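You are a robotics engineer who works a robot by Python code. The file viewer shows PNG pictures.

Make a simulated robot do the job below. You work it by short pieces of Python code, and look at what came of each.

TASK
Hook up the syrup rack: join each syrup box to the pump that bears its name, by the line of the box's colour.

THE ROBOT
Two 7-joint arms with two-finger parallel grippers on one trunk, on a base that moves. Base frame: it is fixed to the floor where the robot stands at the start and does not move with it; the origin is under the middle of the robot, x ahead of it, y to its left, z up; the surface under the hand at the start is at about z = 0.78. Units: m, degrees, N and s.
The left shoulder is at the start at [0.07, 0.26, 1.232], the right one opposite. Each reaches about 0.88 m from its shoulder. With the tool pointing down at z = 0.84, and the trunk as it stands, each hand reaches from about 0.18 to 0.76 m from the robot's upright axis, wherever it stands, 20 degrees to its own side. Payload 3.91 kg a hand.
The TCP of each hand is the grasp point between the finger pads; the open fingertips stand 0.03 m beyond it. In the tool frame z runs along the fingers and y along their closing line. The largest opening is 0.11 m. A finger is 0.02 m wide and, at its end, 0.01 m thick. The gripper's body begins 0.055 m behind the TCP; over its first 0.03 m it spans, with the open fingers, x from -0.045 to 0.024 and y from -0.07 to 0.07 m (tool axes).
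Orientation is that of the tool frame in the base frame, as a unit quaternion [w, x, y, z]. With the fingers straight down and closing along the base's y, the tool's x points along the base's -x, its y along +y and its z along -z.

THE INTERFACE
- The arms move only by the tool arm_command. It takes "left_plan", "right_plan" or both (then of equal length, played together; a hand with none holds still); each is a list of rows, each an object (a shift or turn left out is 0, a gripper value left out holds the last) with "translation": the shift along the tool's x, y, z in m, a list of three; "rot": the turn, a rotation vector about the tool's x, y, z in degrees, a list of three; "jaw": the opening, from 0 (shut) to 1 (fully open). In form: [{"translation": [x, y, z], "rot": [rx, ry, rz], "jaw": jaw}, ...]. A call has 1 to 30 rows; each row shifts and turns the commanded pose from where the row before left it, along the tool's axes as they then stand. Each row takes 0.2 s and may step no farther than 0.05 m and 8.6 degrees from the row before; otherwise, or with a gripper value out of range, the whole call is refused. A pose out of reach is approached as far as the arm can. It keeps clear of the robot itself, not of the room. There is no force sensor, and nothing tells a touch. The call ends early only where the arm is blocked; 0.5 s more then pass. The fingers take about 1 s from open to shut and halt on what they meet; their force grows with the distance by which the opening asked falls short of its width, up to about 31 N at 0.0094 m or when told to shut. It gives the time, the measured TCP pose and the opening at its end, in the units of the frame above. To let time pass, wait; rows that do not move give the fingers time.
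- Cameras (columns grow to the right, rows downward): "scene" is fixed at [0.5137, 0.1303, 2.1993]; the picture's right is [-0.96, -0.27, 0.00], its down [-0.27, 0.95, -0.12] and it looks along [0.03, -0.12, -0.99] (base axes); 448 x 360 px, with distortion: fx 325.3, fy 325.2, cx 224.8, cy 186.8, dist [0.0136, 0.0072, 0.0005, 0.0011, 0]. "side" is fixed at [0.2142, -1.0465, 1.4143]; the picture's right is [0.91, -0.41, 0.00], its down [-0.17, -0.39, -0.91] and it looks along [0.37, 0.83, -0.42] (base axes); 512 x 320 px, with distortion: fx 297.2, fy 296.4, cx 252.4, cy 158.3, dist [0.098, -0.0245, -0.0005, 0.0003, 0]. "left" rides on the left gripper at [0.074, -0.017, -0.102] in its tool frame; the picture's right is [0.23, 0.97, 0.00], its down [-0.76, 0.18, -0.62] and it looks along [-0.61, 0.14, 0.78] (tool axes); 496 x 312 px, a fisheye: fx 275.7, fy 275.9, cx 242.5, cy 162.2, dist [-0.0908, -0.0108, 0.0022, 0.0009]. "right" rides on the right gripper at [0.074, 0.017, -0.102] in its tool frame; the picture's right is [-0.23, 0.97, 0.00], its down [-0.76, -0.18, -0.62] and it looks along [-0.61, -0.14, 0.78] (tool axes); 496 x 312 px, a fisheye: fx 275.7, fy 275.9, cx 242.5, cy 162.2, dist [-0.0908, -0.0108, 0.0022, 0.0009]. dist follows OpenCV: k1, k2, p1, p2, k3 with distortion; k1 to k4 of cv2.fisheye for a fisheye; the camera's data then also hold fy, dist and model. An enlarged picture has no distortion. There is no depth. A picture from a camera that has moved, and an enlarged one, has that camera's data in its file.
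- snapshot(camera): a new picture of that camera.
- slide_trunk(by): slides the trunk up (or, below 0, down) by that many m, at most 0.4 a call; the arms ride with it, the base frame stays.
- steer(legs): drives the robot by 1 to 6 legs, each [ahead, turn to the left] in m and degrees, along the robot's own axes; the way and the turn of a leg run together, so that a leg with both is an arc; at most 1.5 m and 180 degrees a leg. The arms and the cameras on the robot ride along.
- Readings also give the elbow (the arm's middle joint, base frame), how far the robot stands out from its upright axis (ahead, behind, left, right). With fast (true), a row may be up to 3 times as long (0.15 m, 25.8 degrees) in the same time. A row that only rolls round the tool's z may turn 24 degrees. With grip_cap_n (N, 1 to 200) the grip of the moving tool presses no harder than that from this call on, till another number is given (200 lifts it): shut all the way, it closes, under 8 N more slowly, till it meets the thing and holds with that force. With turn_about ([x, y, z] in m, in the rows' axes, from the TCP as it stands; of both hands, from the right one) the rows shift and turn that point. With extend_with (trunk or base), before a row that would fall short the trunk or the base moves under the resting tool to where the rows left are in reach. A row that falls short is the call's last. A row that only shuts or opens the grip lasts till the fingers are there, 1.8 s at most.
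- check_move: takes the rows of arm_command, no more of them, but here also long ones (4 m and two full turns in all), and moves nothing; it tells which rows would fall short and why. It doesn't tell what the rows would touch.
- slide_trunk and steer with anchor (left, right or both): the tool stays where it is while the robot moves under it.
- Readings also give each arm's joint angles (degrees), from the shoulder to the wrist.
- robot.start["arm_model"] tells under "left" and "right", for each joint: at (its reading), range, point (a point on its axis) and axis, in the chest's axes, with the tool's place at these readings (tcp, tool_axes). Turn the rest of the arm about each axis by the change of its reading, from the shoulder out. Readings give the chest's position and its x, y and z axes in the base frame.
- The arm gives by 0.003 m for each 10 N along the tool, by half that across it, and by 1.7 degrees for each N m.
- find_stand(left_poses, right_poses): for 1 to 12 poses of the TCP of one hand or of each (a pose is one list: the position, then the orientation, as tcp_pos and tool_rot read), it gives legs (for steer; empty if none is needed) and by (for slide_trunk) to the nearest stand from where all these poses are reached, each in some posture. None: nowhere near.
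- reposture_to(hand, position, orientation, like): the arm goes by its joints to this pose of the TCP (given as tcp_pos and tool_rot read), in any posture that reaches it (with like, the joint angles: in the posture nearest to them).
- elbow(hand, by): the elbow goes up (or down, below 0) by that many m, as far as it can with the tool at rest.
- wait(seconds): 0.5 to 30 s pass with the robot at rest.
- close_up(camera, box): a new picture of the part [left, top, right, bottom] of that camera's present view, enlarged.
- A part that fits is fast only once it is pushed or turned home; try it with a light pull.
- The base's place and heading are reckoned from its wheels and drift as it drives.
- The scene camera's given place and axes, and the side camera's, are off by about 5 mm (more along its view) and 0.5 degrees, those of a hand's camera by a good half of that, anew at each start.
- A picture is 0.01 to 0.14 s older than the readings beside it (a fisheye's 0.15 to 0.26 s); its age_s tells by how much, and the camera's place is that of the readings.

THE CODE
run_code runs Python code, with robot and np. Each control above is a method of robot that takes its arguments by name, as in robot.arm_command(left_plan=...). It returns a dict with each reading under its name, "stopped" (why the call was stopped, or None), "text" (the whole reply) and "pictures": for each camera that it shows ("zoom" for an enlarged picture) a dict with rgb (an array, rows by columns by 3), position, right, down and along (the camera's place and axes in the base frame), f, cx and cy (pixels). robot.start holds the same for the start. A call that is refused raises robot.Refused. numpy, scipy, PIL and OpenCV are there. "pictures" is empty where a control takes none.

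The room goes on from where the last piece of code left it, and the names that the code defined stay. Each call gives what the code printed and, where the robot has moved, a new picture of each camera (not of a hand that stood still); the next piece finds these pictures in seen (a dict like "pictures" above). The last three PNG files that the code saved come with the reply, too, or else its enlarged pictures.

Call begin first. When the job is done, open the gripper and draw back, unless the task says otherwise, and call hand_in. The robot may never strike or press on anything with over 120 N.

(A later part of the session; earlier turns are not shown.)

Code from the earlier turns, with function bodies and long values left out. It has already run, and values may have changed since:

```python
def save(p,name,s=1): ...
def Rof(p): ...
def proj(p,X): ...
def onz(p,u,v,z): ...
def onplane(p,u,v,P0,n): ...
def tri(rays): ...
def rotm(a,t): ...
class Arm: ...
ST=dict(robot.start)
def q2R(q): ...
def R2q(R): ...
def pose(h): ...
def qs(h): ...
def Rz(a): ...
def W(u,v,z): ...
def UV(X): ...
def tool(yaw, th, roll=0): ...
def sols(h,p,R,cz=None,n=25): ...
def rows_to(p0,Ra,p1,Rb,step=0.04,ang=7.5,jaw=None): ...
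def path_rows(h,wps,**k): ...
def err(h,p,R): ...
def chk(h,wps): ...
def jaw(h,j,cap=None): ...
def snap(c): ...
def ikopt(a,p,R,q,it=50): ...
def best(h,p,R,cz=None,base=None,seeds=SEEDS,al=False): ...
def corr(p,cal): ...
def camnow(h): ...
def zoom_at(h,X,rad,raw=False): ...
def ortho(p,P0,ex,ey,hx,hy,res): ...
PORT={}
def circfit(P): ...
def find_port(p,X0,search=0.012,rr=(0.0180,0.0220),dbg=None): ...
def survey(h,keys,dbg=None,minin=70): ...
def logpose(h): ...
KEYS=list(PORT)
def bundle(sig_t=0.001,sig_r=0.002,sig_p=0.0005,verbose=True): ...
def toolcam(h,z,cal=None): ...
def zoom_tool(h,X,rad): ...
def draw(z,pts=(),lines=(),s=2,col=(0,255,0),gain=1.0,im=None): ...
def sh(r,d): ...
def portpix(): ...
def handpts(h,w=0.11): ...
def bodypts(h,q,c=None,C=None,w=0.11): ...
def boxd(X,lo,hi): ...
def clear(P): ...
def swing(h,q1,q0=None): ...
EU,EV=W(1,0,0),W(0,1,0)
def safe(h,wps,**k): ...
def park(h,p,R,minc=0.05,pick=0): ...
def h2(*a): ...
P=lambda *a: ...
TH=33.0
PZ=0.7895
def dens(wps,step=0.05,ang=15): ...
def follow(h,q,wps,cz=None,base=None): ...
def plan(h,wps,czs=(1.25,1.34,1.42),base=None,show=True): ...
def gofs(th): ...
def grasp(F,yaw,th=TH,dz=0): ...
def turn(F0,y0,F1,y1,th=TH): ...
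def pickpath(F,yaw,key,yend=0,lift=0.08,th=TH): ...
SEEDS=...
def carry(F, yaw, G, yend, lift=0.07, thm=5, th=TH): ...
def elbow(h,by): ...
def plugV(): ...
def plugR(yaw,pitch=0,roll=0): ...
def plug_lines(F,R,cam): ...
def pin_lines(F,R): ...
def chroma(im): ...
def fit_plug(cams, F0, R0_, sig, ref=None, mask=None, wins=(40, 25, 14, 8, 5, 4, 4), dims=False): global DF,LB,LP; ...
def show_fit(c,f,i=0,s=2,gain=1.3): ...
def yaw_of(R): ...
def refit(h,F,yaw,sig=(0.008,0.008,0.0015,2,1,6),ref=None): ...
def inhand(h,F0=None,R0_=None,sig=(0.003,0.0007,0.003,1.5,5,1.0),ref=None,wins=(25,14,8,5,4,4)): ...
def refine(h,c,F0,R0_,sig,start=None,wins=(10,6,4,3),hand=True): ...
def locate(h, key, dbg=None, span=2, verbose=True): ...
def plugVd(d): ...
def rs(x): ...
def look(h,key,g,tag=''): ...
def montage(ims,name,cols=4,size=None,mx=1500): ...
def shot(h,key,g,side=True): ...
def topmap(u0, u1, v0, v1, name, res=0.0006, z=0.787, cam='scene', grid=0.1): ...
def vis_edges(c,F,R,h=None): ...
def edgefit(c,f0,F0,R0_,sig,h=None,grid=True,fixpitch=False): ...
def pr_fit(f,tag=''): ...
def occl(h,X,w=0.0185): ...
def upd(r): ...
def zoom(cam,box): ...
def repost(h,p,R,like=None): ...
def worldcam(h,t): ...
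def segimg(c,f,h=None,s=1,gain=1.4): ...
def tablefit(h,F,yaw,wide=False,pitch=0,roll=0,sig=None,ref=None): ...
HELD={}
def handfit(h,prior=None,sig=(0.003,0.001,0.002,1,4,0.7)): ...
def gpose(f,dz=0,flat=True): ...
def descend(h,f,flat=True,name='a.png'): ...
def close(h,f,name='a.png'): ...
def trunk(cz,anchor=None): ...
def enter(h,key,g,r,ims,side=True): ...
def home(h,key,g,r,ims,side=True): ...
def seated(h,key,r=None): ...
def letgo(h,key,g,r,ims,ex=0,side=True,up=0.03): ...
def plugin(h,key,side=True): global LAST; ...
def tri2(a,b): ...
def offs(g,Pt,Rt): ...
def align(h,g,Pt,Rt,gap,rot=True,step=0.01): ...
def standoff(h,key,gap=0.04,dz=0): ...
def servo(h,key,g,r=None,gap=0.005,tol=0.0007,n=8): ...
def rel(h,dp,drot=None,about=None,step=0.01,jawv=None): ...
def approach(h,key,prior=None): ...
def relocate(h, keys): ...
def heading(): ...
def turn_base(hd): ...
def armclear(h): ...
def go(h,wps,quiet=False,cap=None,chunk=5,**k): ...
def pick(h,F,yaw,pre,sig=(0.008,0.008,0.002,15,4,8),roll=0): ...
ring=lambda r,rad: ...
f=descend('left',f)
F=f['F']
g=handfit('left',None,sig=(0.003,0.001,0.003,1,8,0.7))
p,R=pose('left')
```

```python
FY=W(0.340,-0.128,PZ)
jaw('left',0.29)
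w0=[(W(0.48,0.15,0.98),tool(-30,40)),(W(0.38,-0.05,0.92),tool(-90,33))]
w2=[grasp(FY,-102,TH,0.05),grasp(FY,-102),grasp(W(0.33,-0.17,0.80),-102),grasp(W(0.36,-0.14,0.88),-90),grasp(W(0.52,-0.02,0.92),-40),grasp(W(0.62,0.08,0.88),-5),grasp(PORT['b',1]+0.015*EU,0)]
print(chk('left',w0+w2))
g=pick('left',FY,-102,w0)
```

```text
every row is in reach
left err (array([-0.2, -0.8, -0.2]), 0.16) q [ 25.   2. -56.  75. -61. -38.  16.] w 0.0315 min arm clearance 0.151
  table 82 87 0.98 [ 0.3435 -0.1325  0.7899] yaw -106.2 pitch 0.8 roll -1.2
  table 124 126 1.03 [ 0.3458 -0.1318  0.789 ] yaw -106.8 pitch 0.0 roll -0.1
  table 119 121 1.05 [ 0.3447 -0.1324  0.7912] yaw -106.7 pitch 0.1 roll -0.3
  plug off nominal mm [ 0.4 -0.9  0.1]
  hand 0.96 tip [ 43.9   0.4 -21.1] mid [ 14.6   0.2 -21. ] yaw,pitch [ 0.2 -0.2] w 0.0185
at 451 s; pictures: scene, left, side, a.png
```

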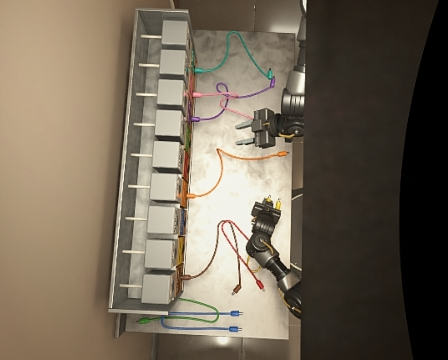

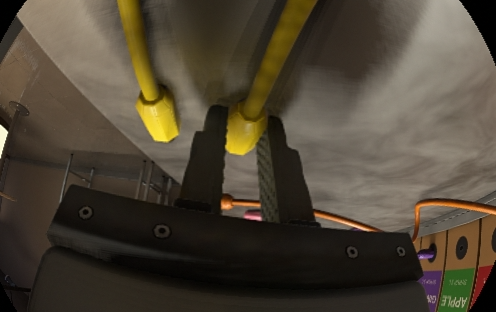

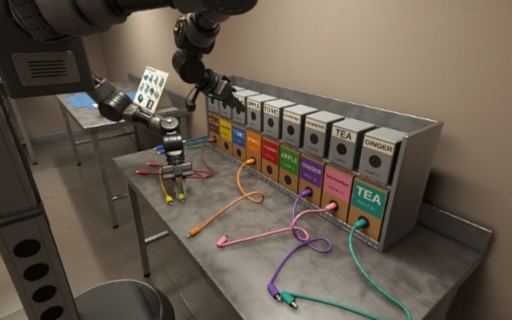

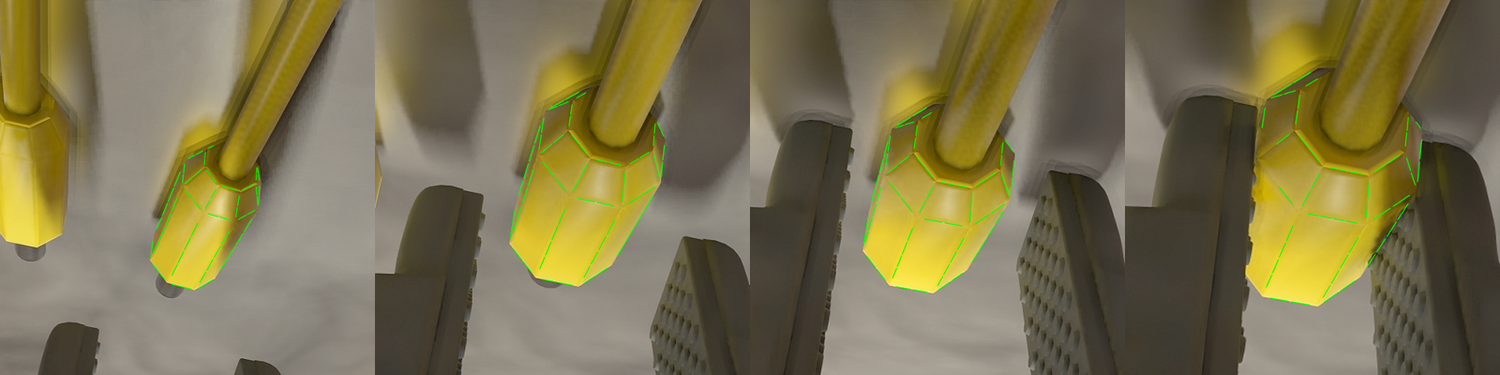

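```python
safe('left',[grasp(W(0.345,-0.132,0.815),-106),grasp(W(0.333,-0.175,0.815),-106),grasp(W(0.40,-0.14,0.90),-80)],step=0.012,ang=5)
save(zoom('side',[135,135,235,210]),'c.png',2)
```

```text
left err (array([ 0.1,  1. , -1.3]), 0.28) q [ 24.  -0. -48.  84. -61. -52.  34.] w 0.018 min arm clearance 0.127
at 456 s; pictures: scene, left, side, c.png
```

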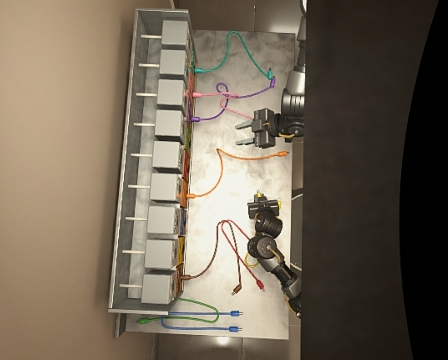

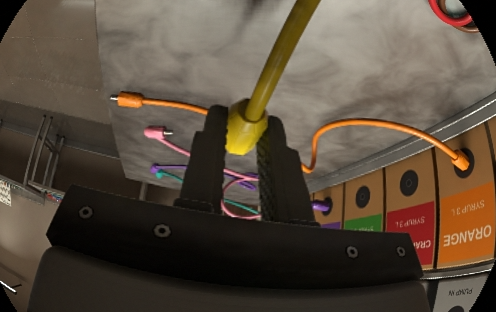

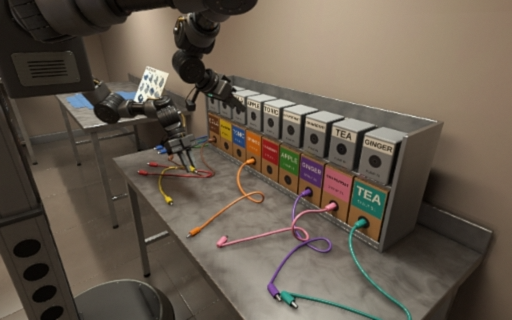

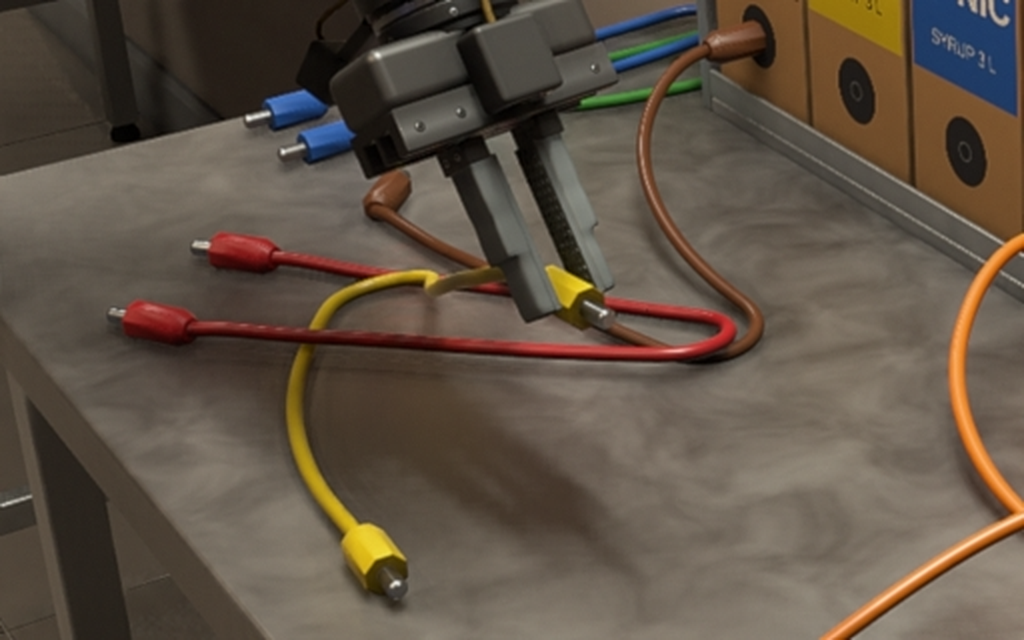

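```python
safe('left',[grasp(W(0.52,0.0,0.93),-40),grasp(W(0.61,0.09,0.89),-5)],step=0.015,ang=5)
g=handfit('left',HELD['left'],sig=(0.003,0.001,0.003,1,8,0.7));HELD['left']=g
safe('left',[standoff('left',('b',1))],step=0.015)
save(zoom('side',[115,125,245,215]),'c.png',2)
```

```text
left err (array([ 3.4, -0.5,  0.8]), 0.24) q [ 26.  11. -46.  82. -12. -67.  54.] w 0.0184 min arm clearance 0.139
  hand 0.93 tip [ 43.6   0.  -21. ] mid [ 14.3   0.1 -20.9] yaw,pitch [-0.2 -0.3] w 0.0184
tool tilt 33.3, clearance at home: fingers 3.6 body 21.0 mm
left err (array([-2.8, -0.9,  0.4]), 0.45) q [ 29.   9. -51.  69.  -4. -59.  55.] w 0.0184 min arm clearance 0.117
at 463 s; pictures: scene, left, side, c.png
```

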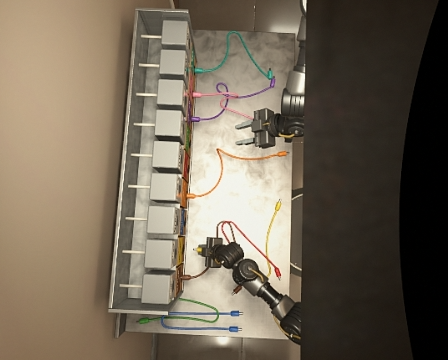

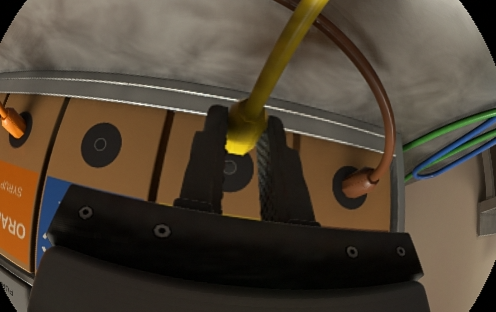

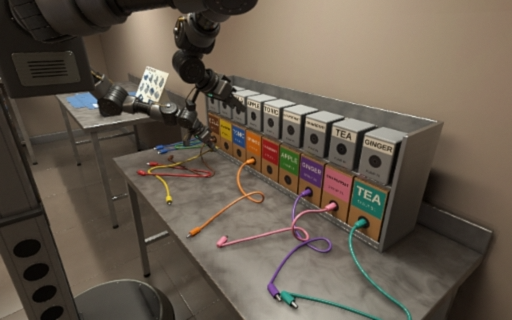

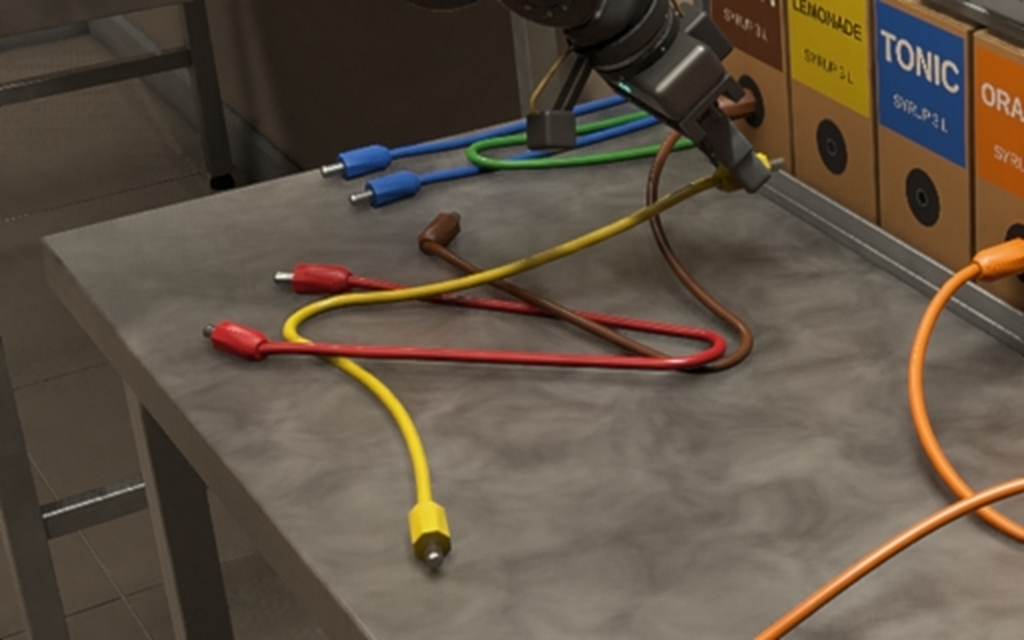

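```python
if plugin('left',('b',1)):
    p,R=pose('left');safe('left',[(p-0.05*EU+[0,0,0.07],tool(0,35)),(W(0.50,0.42,1.08),tool(0,55))],step=0.03)
    topmap(0.22,0.70,-0.25,0.32,'b.png',res=0.0006)
```

```text
hand 0.92 tip [ 43.9   0.  -21.1] mid [ 14.6   0.2 -21. ] yaw,pitch [-0.3 -0.2] w 0.0184
  locate [(0, 97, [-3.8, 1.1, 2.1]), (1, 48, [-3.8, 1.4, 2.3]), (2, 120, [-0.5, 1.8, 1.6])] -> [-1.6  1.9  1.7] [-0.   -0.    0.44]
start [-40.8  -2.7  -1. ] [-1.   0.5] [ 29.   9. -51.  69.  -4. -59.  55.]
  hand 0.92 tip [ 45.6   0.1 -21.2] mid [ 16.3   0.5 -21.9] yaw,pitch [-0.6  1.3] w 0.0184
  at tip offset mm [-15.6  -0.5   0.5] ang [-0.3  1.4]
  at tip offset mm [-7.5  0.5  0.5] ang [ 0.1 -0.1]
  entered tip offset mm [ 4.6 -0.1 -0. ] ang [-0.2 -0.2]
  hand 0.93 tip [ 45.5   0.2 -21.2] mid [ 16.2   0.5 -21.9] yaw,pitch [-0.5  1.2] w 0.0184
  by new fit [ 5.3  0.1 -0.3] [-0.1 -0.2]
  pushed tip offset mm [14.8 -0.  -0.1] ang [-0.3 -0.3]
  hand 0.93 tip [ 45.2   0.2 -21.2] mid [ 15.9   0.4 -21.7] yaw,pitch [-0.5  1. ] w 0.0184
  by new fit [15.2  0.1 -0.4]
  after light pull tip offset mm [11.9 -0.1 -0.6] ang [-0.1  0.1]
  seated ('b', 1) face offset mm [-0.88 -0.14 -0.07] ang [ 0.04 -0.46  0.37] 1.07
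ok True
left err (array([-0.2,  0.3, -3.5]), 0.16) q [ -8.  43.   6. 121. -36. -47.  65.] w 0.0412 min arm clearance 0.157
at 477 s; pictures: scene, left, side, a.png, b.png
```

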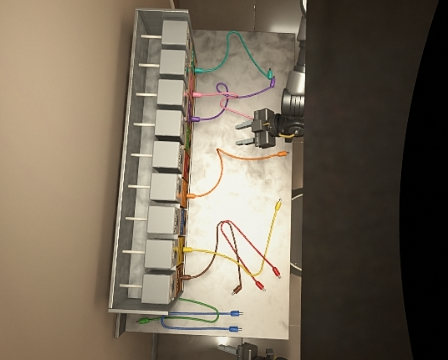

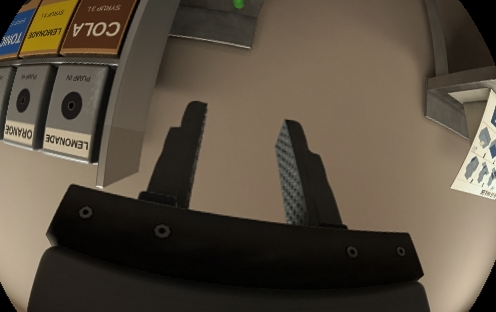

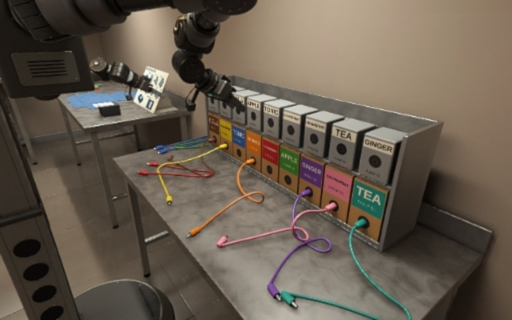

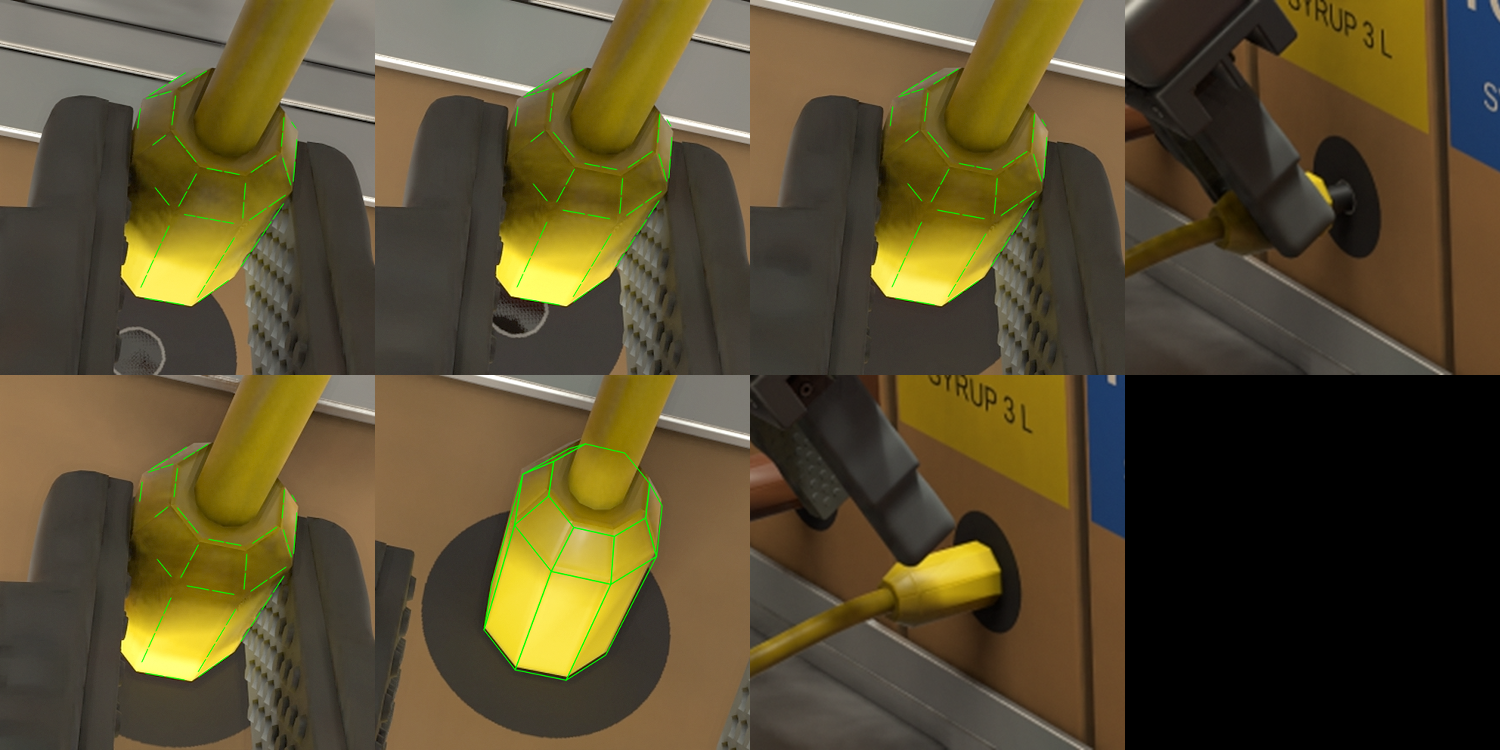

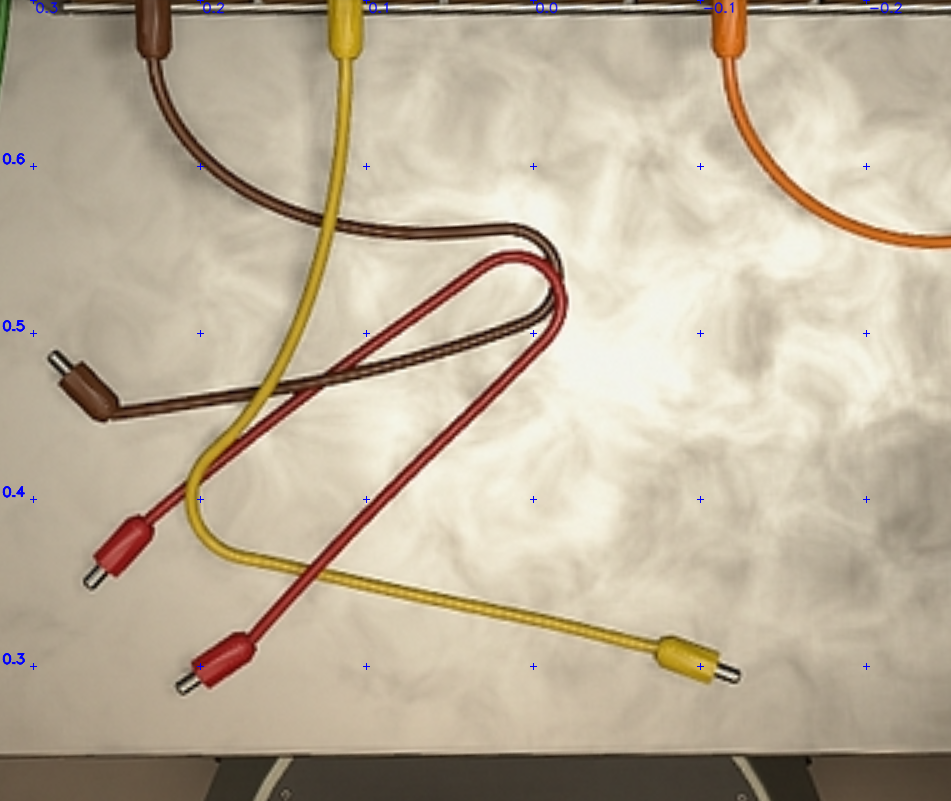

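```python
FR=W(0.295,0.194,PZ);yr=122
w_=[grasp(FR,yr,TH,0.05),grasp(FR,yr),grasp(FR+[0,0,0.04],yr)]+carry(FR+[0,0,0.02],yr,W(0.42,0.05,0.92),0,lift=0.03,thm=15)[1:]
print(ST['chest position'],heading())
for hd,back in((13,0),(13,0.12),(13,0.2),(-15,0),(-15,0.12),(-35,0),(-35,0.12)):
    b=(-back*np.cos(np.radians(13)),-back*np.sin(np.radians(13)),hd);print(hd,back);o=plan('left',w_,czs=(1.42,),base=b)
for hd in(40,55):
    print('right',hd);plan('right',w_,czs=(1.3,1.42),base=(0,0,hd))
```

```text
[ 0.0018 -0.0032  1.419 ] 13.17793669233829
13 0
left 4 1.42 [  66.   -4. -134.   83.  -73.   -0.  -55.] [  75.  -12. -135.  108.  -78.  -53. -136.] 0.227
13 0.12
left 1 1.42 [  66.   -9. -135.   50.  -77.   11.  -82.] [  83.   -7. -139.   93.  -49.  -42. -169.] 0.249
13 0.2
left no plan
-15 0
left no plan
-15 0.12
left 9 1.42 [  66.   29. -128.   88.  -68.   -2.  -57.] [  75.   23. -132.  114.  -74.  -59. -139.] 0.226
-35 0
left no plan
-35 0.12
left no plan
right 40
right no plan
right 55
right no plan
at 477 s; pictures: none, as the robot has not moved
```

```python
def redpath(z0=0.88):
    return [grasp(FR,yr,TH,0.05),grasp(FR,yr),grasp(FR+[0,0,0.03],yr),(W(0.30,0.12,z0),tool(150,20)),(W(0.30,0.03,z0),tool(200,20)),(W(0.34,-0.08,z0+0.03),tool(250,28)),(W(0.42,-0.12,1.0),tool(290,45)),(W(0.48,-0.10,1.2),tool(310,70)),(W(0.5,-0.08,1.45),tool(320,85))]
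w_=redpath()
for hd,back in((13,0),(0,0),(-12,0),(-25,0),(0,0.08),(-15,0.08),(-25,0.12)):
    b=(-back*np.cos(np.radians(13)),-back*np.sin(np.radians(13)),hd);print(hd,back);o=plan('left',w_,czs=(1.42,),base=b)
```

```text
13 0
left 9 1.42 [  66.   -4. -134.   83.  -73.   -0.  -55.] [111.  12. -89. 128. -54. -63. 154.] 0.219
0 0
left 3 1.42 [  65.   10. -133.   95.  -70.   -5.  -44.] [ 88.  23. -93. 140.  60. -91.  31.] 0.175
-12 0
left no plan
-25 0
left no plan
0 0.08
left 12 1.42 [  68.   10. -132.   81.  -71.    2.  -58.] [106.  31. -90. 127. -42. -60. 135.] 0.225
-15 0.08
left 3 1.42 [  65.   28. -129.   95.  -67.   -6.  -49.] [ 143.   33. -137.  141.  -35.  -66.  166.] 0.196
-25 0.12
left 1 1.42 [  61.   42. -124.   96.  -66.   -8.  -53.] [ 138.   58. -124.  143.  -51.  -62.  156.] 0.202
at 477 s; pictures: none, as the robot has not moved
```

```python
safe('right',[(W(0.42,-0.70,1.2),tool(-15,65))],step=0.03)
safe('left',[(W(0.42,0.30,1.0),tool(-20,35))],step=0.03)
for z_,th_ in((0.93,20),(0.96,10),(0.90,25)):
    p,R=W(0.32,0.17,z_),tool(yr,th_)
    for m,q in best('left',p,R,al=True):print(z_,th_,m,q,swing('left',q))
```

```text
right err (array([ 0.2, -4.9, -1.5]), 0.26) q [  94.  110. -117.  107.   -2.  -14.   87.] w 0.0422 min arm clearance 0.316
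left err (array([ 0.9, -1.4,  3.5]), 0.23) q [  2.  45. -15. 126. -63. -50.  85.] w 0.0412 min arm clearance 0.293
0.93 20 16 [  77.    5. -130.  107.  -68.  -10.  -45.] (array([0.217, 0.107, 0.493]), np.float64(1.45))
0.96 10 19 [  80.   12. -128.  118.  -65.  -19.  -43.] (array([0.212, 0.136, 0.495]), np.float64(1.45))
0.9 25 15 [  73.    2. -132.   97.  -69.   -6.  -49.] (array([0.22 , 0.075, 0.502]), np.float64(1.44))
at 485 s; pictures: scene, right, left, side
```

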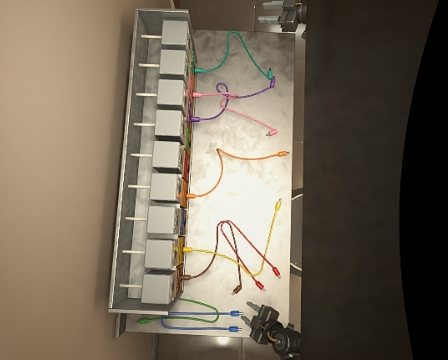

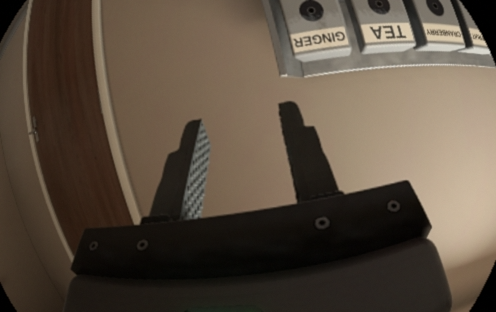

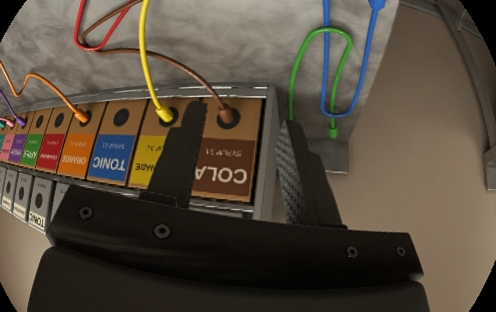

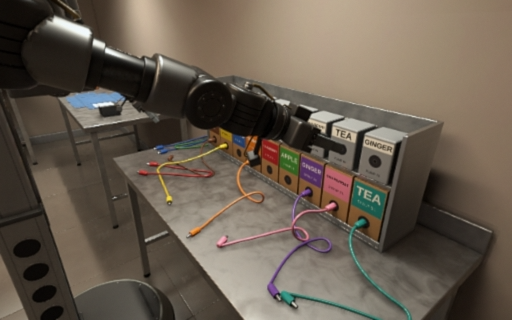

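```python
repost('left',W(0.32,0.17,0.96),tool(yr,10),[80,12,-128,118,-65,-19,-43])
t=chk('left',redpath());print(t)
if 'short' not in t:
    g=pick('left',FR,yr,[])
```

```text
repost None (array([-0.1, -0.1,  0.9]), 0.5) [  81.   12. -128.  119.  -65.  -19.  -43.]
every row is in reach
left err (array([-0.9,  2.1, -0.4]), 0.51) q [  67.   -4. -135.   84.  -72.   -1.  -54.] w 0.0412 min arm clearance 0.153
  table 117 126 1.05 [0.294  0.1894 0.7895] yaw 124.9 pitch -1.4 roll 1.8
  table 77 135 0.98 [0.2943 0.1882 0.7901] yaw 125.4 pitch -0.5 roll 2.1
  table 121 131 0.98 [0.2926 0.1894 0.7859] yaw 124.4 pitch 1.6 roll 0.3
  plug off nominal mm [ 3.4 -0.3 -2.9]
  hand 0.87 tip [ 48.4   0.7 -20.2] mid [ 19.1   0.6 -21.1] yaw,pitch [0.2 1.9] w 0.0183
at 493 s; pictures: scene, left, side, a.png
```

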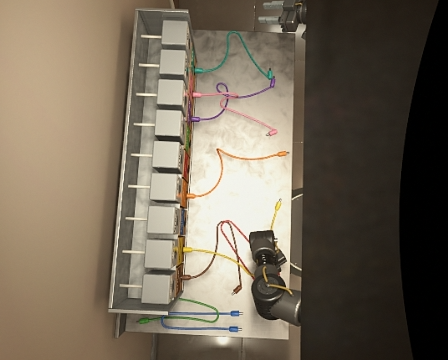

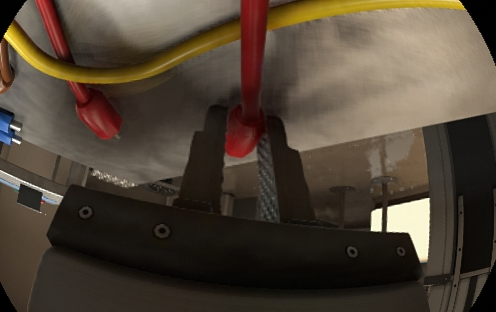

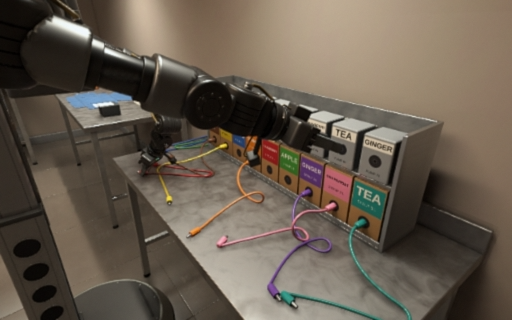

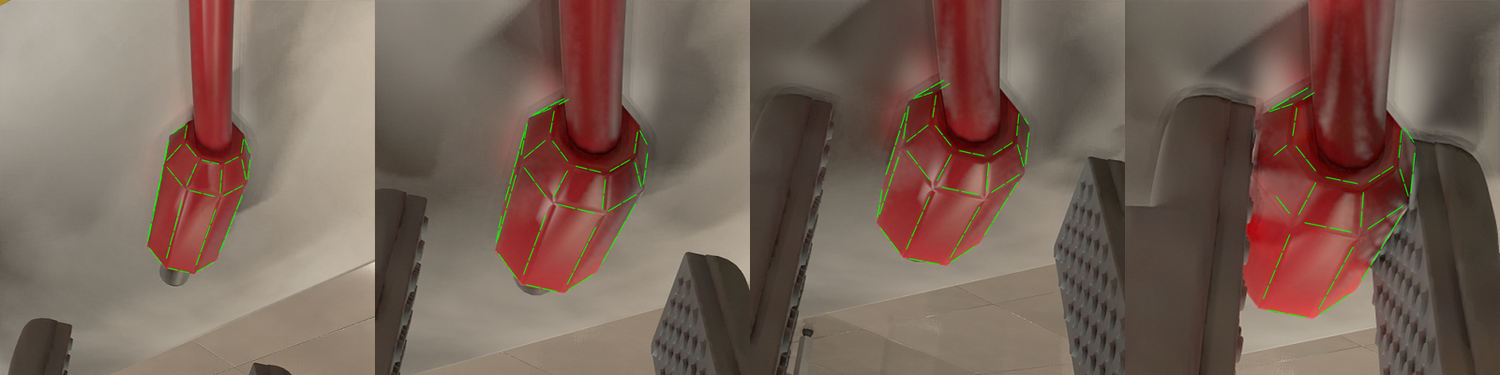

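```python
w_=redpath()
safe('left',w_[2:7],step=0.015,ang=6)
save(zoom('side',[115,105,265,235]),'c.png',2)
```

```text
left err (array([-1. ,  0.5, -0.9]), 0.31) q [ 46.  12. -81. 100. -36. -40.  65.] w 0.0183 min arm clearance 0.149
at 504 s; pictures: scene, left, side, c.png
```

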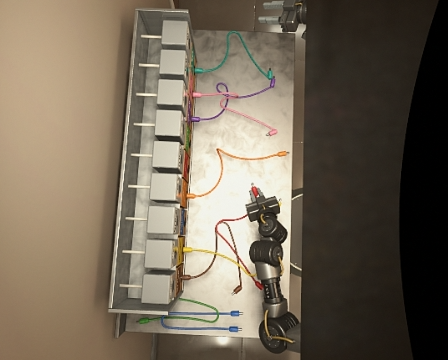

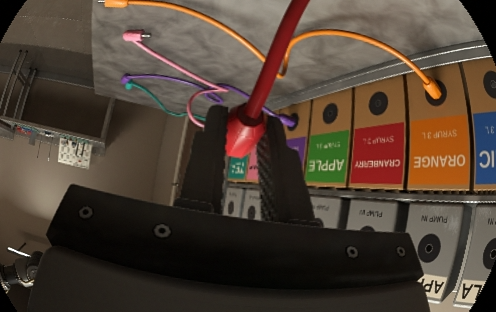

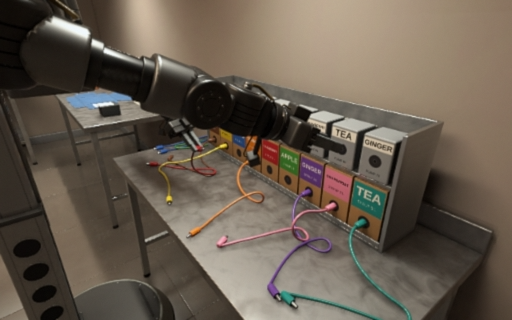

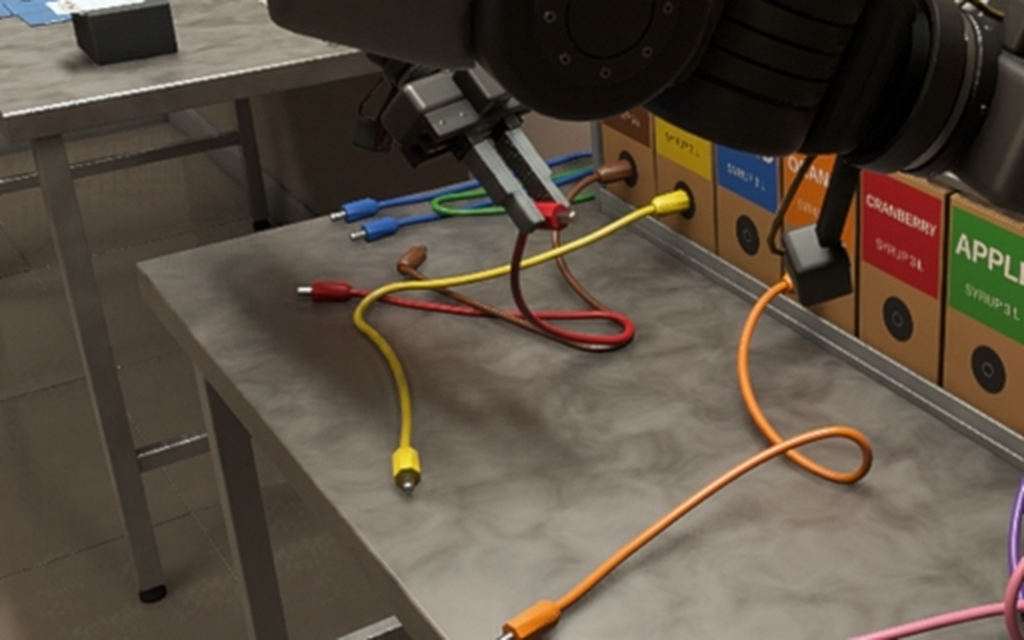

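```python
safe('left',[(W(0.52,-0.16,1.15),tool(305,65)),(W(0.55,-0.16,1.33),tool(315,80))],step=0.012,ang=5)
save(zoom('side',[115,75,285,235]),'c.png',2)
```

```text
left err (array([-0.3, -1.5, -0.9]), 0.21) q [ 60.   4. -64. 109. -16. -58.  66.] w 0.0183 min arm clearance 0.205
at 516 s; pictures: scene, left, side, c.png
```

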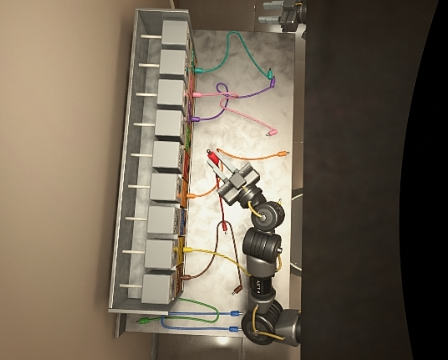

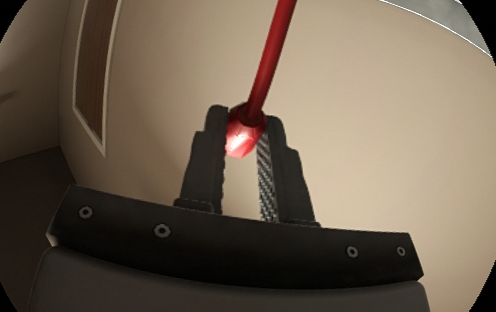

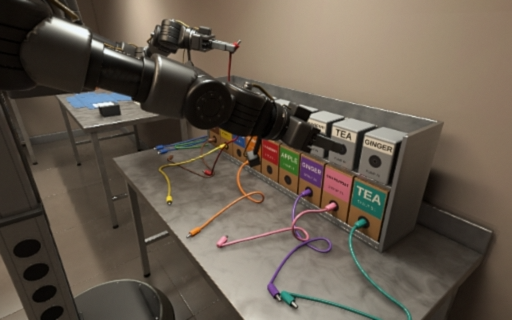

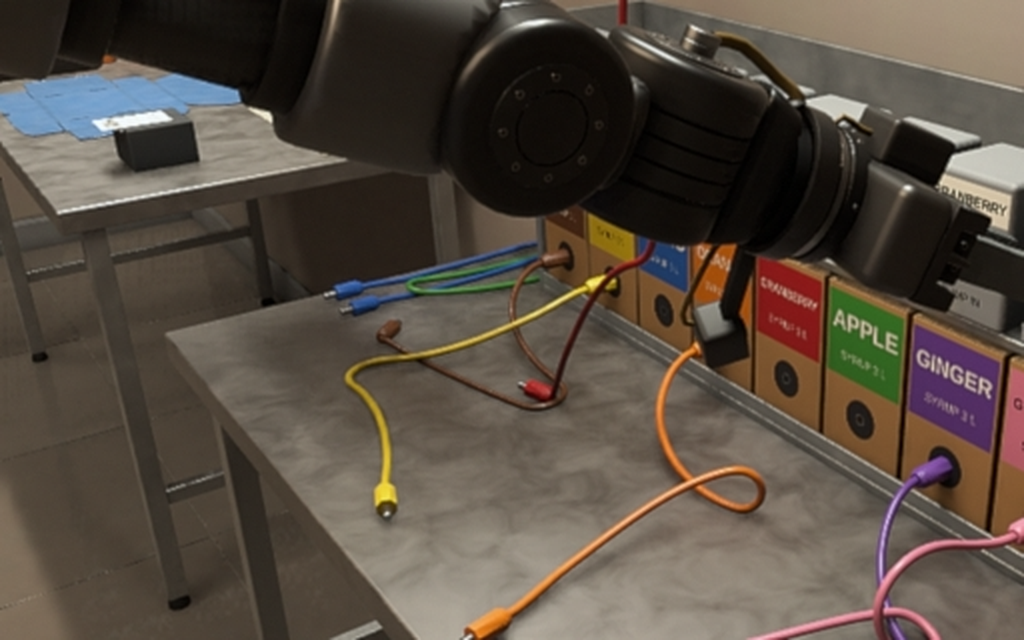

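```python
safe('left',[(W(0.53,-0.10,1.54),tool(325,88)),(W(0.45,0.30,1.56),tool(10,90))],step=0.02,ang=5)
upd(robot.wait(seconds=1))
topmap(0.22,0.70,-0.55,0.05,'b.png',res=0.0006)
FO=W(0.275,-0.326,PZ);yo=188
wO=[grasp(FO,yo,TH,0.05),grasp(FO,yo),grasp(FO+[0,0,0.03],yo),(W(0.33,-0.26,0.88),tool(150,22)),(W(0.37,-0.18,0.90),tool(90,25)),(W(0.48,-0.12,0.98),tool(35,35))]
for hd in(13,0,25):
    print(hd);plan('right',wO,czs=(1.36,1.42),base=(0,0,hd))
for hd in(25,35,45):print(hd,[best('right',*grasp(PORT['p',1]+d*EU,0),cz=1.425,base=(0,0,hd),seeds=SEEDS[:4]) for d in(-0.05,0.015)])
```

```text
CHECK left hand would fall short: row 3, 4, 5 (row 3: joint 5, 7 at its end (1 is at the shoulder); short by 0.092 m and 10.0 degrees; the last pose is in reach with the trunk moved by -0.1 m; with extend_with the robot looks for a place from which the rows are in reach)
13
right 20 1.42 [  66.   31. -125.   86.  -64.    7.  -42.] [ 55.  36. -91. 112. -36. -48.  98.] 0.184
right 18 1.36 [  74.   34. -126.   98.  -66.    8.  -35.] [  71.   35. -100.  120.  -46.  -47.  118.] 0.185
0
right 15 1.36 [  77.   16. -130.   85.  -68.   16.  -42.] [  73.   20. -101.  108.  -44.  -39.  112.] 0.192
right 15 1.42 [  68.   13. -128.   71.  -68.   14.  -50.] [ 60.  21. -94. 100. -39. -41.  95.] 0.19
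25
right 23 1.42 [  59.   47. -120.   95.  -60.    1.  -39.] [ 43.  50. -81. 121. -32. -54.  96.] 0.179
right 15 1.36 [  68.   51. -123.  107.  -64.    1.  -33.] [ 67.  50. -99. 129. -44. -54. 122.] 0.179
right 2 1.36 [ 72. -12. 130. 108.  53.   4.   1.] [ 95. -20. 144. 129.  70. -54. 134.] 0.171
right 1 1.42 [ 64. -11. 129.  96.  54.   3.  10.] [ 86. -22. 144. 120.  61. -59. 145.] 0.18
25 [(20, array([ 40.,  -1., -50.,  85.,   9., -95.,  50.])), (21, array([ 49.,  -2., -39.,  67., -37., -85.,  85.]))]
35 [(14, array([  35.,   10.,  -44.,   97.,    7., -101.,   55.])), (22, array([ 38.,   7., -36.,  84.,   5., -93.,  48.]))]
45 [(10, array([  28.,   19.,  -36.,  107.,    6., -105.,   58.])), (17, array([ 31.,  16., -28.,  96.,   6., -98.,  49.]))]
at 517 s; pictures: scene, side, b.png
```

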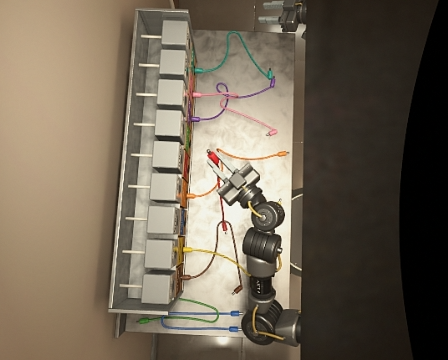

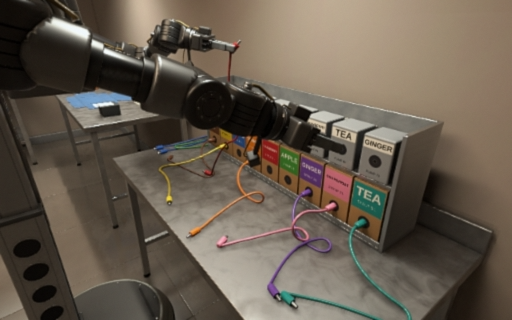

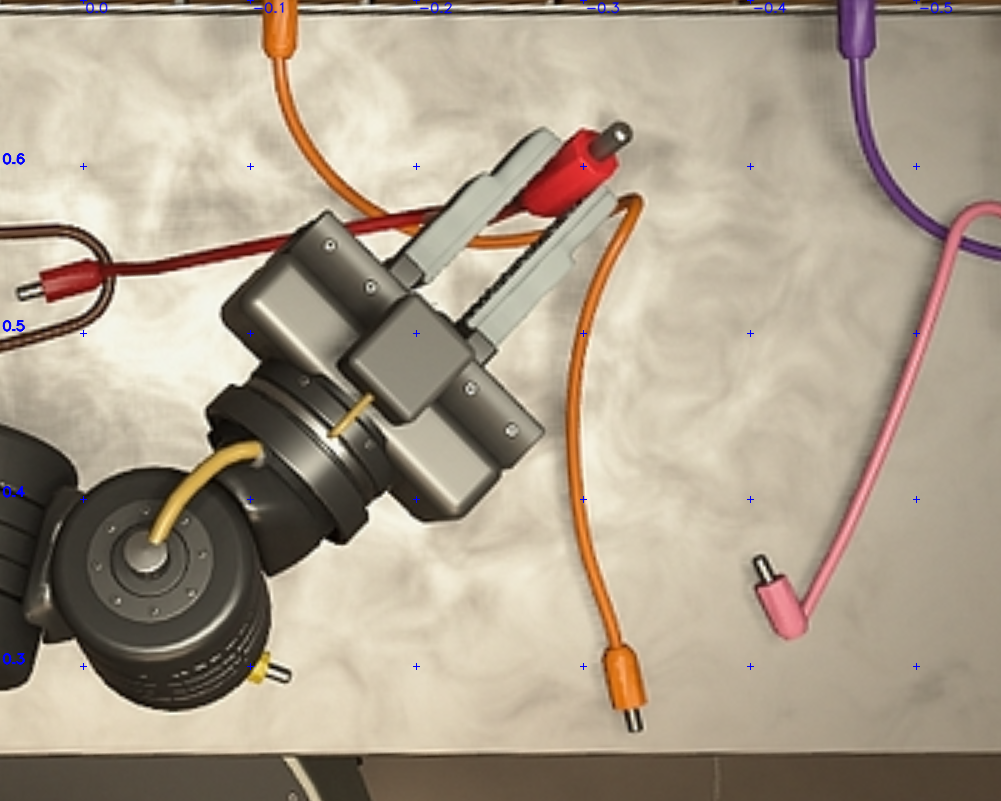

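```python
ok=safe('left',[(W(0.54,-0.10,1.53),tool(320,85)),(W(0.55,0.22,1.54),tool(335,88))],step=0.02,ang=5)
if ok:
    safe('right',[(W(0.38,-0.55,1.08),tool(-10,45))],step=0.03)
    turn_base(25)
    relocate('right',KEYS)
    print(UV(pose('left')[0]),UV(pose('right')[0]),qs('right'))
    for z_,th_ in((0.95,15),(0.92,20)):
        p,R=W(0.31,-0.32,z_),tool(yo,th_)
        for m,q in best('right',p,R,al=True):print(z_,th_,m,q,swing('right',q))
```

```text
left err (array([ 2.7, -2.6,  1.1]), 0.28) q [ 96.  55. -52. 133. -60. -37. 130.] w 0.0183 min arm clearance 0.228
right err (array([-0.2,  0.6,  1.7]), 0.17) q [  81.  100. -124.  126.   -4.  -35.   93.] w 0.0422 min arm clearance 0.356
steer None [0.0052, 0.0015, 24.2] 24.9
residual mm [[1.1, 0.4, 1.8], [0.9, -0.8, 2.2], [1.7, -1.2, 1.3], [1.8, -1.2, 1.3], [2.5, -0.8, 1.0], [3.2, -0.1, 1.7], [2.5, -0.4, 1.1], [4.5, -0.4, 0.8], [5.1, -0.7, 0.5], [5.3, -0.5, 0.4]]
correction -0.38 [-1.6  4.9  0. ]
[0.4971 0.3285 1.5405] [ 0.4793 -0.4588  1.0825] [  81.2  100.1 -123.4  125.8   -3.5  -34.8   93.3]
0.95 15 20 [  70.   60. -118.  124.  -63.  -19.  -28.] (array([0.173, 0.14 , 0.587]), np.float64(1.47))
0.95 15 12 [ 78. -11. 131. 124.  55. -19. -13.] (array([0.076, 0.137, 0.371]), np.float64(1.91))
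0.92 20 23 [  66.   57. -118.  116.  -61.  -14.  -31.] (array([0.171, 0.109, 0.584]), np.float64(1.47))
0.92 20 11 [ 74. -12. 131. 116.  53. -13.  -5.] (array([0.071, 0.107, 0.38 ]), np.float64(1.91))
at 544 s; pictures: scene, right, left, side, 1030_zoom.png, 1031_zoom.png, 1032_zoom.png
```

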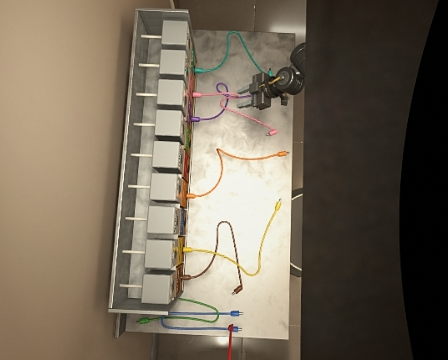

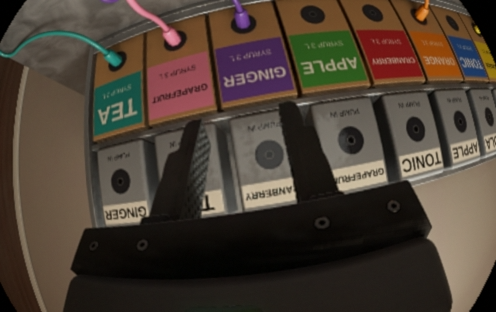

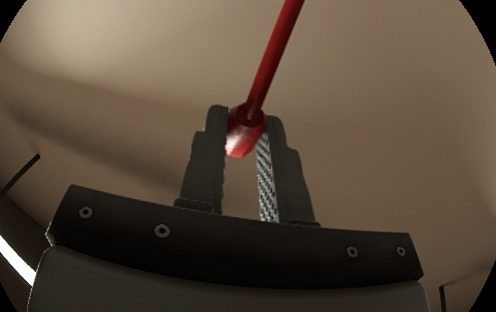

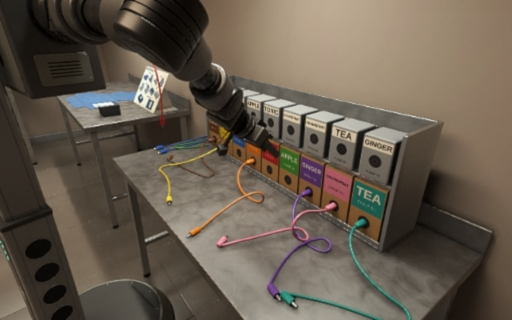

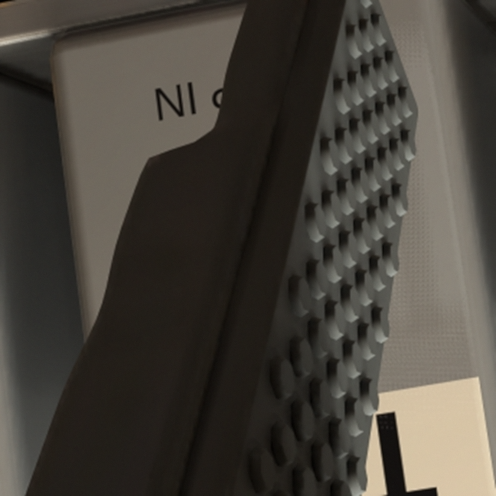

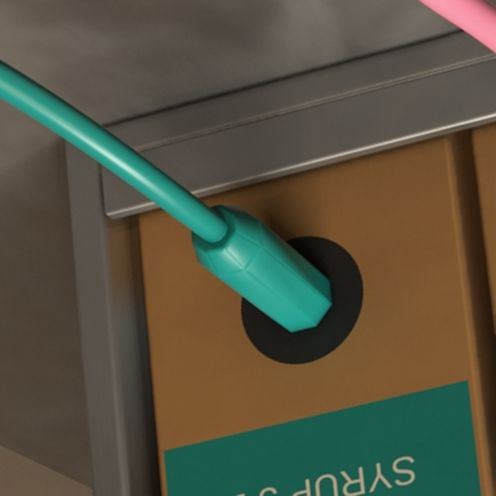

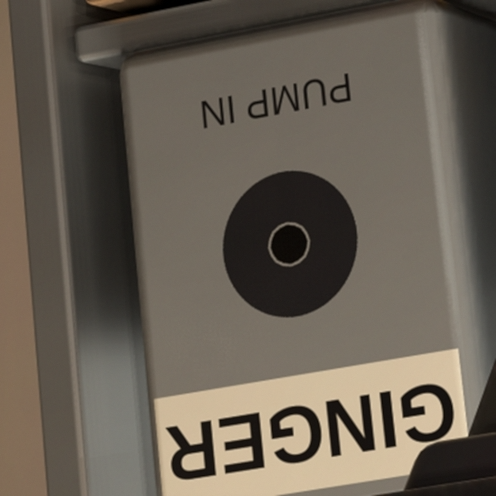

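```python
repost('right',W(0.31,-0.32,0.95),tool(yo,15),[70,60,-118,124,-63,-19,-28])
FO=W(0.276,-0.330,PZ)
wO2=[(W(0.56,0.0,1.06),tool(10,35)),grasp(PORT['p',1]-0.06*EU,0),grasp(PORT['p',1]+0.015*EU,0)]
t=chk('right',wO+wO2);print(t)
g=pick('right',FO,yo,[])
```

```text
repost None (array([-1.2, -0.3, -0.2]), 0.18) [  70.   61. -118.  124.  -63.  -20.  -28.]
right hand would fall short: row 12, 13 (row 12: joint 5, 7 at its end (1 is at the shoulder); short by 0.015 m and 3.0 degrees; another posture of the arm reaches the last pose; with extend_with the robot looks for a place from which the rows are in reach)
right err (array([ 0.6,  0. , -0.5]), 0.47) q [  60.   48. -119.   95.  -62.    1.  -40.] w 0.0422 min arm clearance 0.153
  table 104 124 0.97 [ 0.2758 -0.3334  0.7901] yaw 192.6 pitch -1.0 roll -2.5
  table 142 158 1.01 [ 0.2765 -0.3331  0.791 ] yaw 192.5 pitch -0.2 roll -2.8
  table 129 149 0.99 [ 0.2769 -0.3333  0.791 ] yaw 192.5 pitch -0.2 roll -1.9
  plug off nominal mm [ 0.4 -0.1  0.1]
  hand 0.91 tip [ 44.7  -0.  -21.2] mid [ 15.4  -0.2 -21.2] yaw,pitch [ 0.4 -0.1] w 0.0184
at 563 s; pictures: scene, right, side, a.png
```

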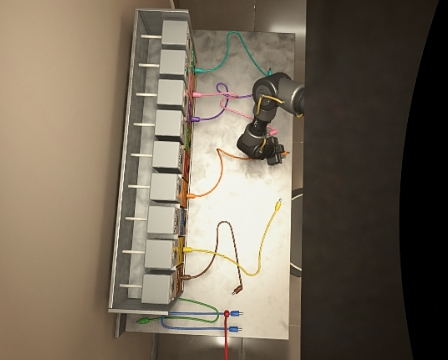

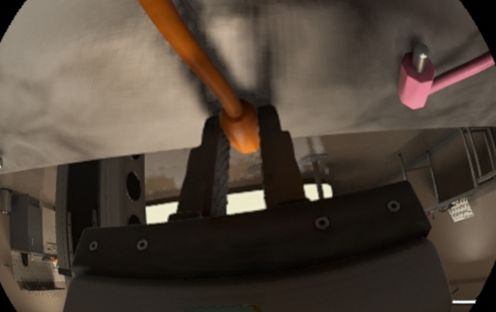

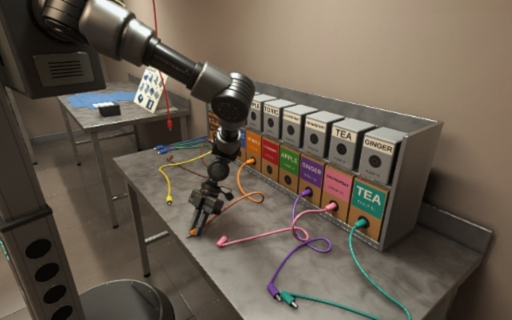

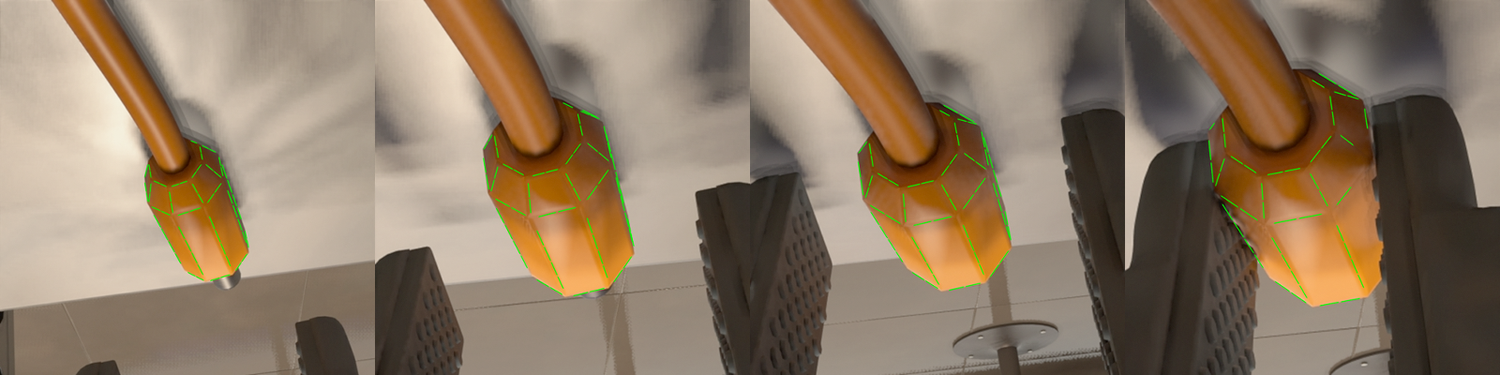

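```python
safe('right',[(pose('right')[0]+[0,0,0.03],pose('right')[1])]+wO[3:]+[(W(0.54,-0.04,1.0),tool(15,40))],step=0.015,ang=6)
elbow('right',-0.2)
print(chk('right',wO2[1:]))
save(zoom('side',[140,95,320,255]),'c.png',2)
```

```text
right err (array([-1.4,  0.7, -2.6]), 0.47) q [ 52.  29. -79. 110. -64. -70. 140.] w 0.0185 min arm clearance 0.146
elbow None [ 16.  21. -45. 112.  10. -79.  35.] [ 0.3266 -0.2591  1.0756]
every row is in reach
at 579 s; pictures: scene, right, side, c.png
```

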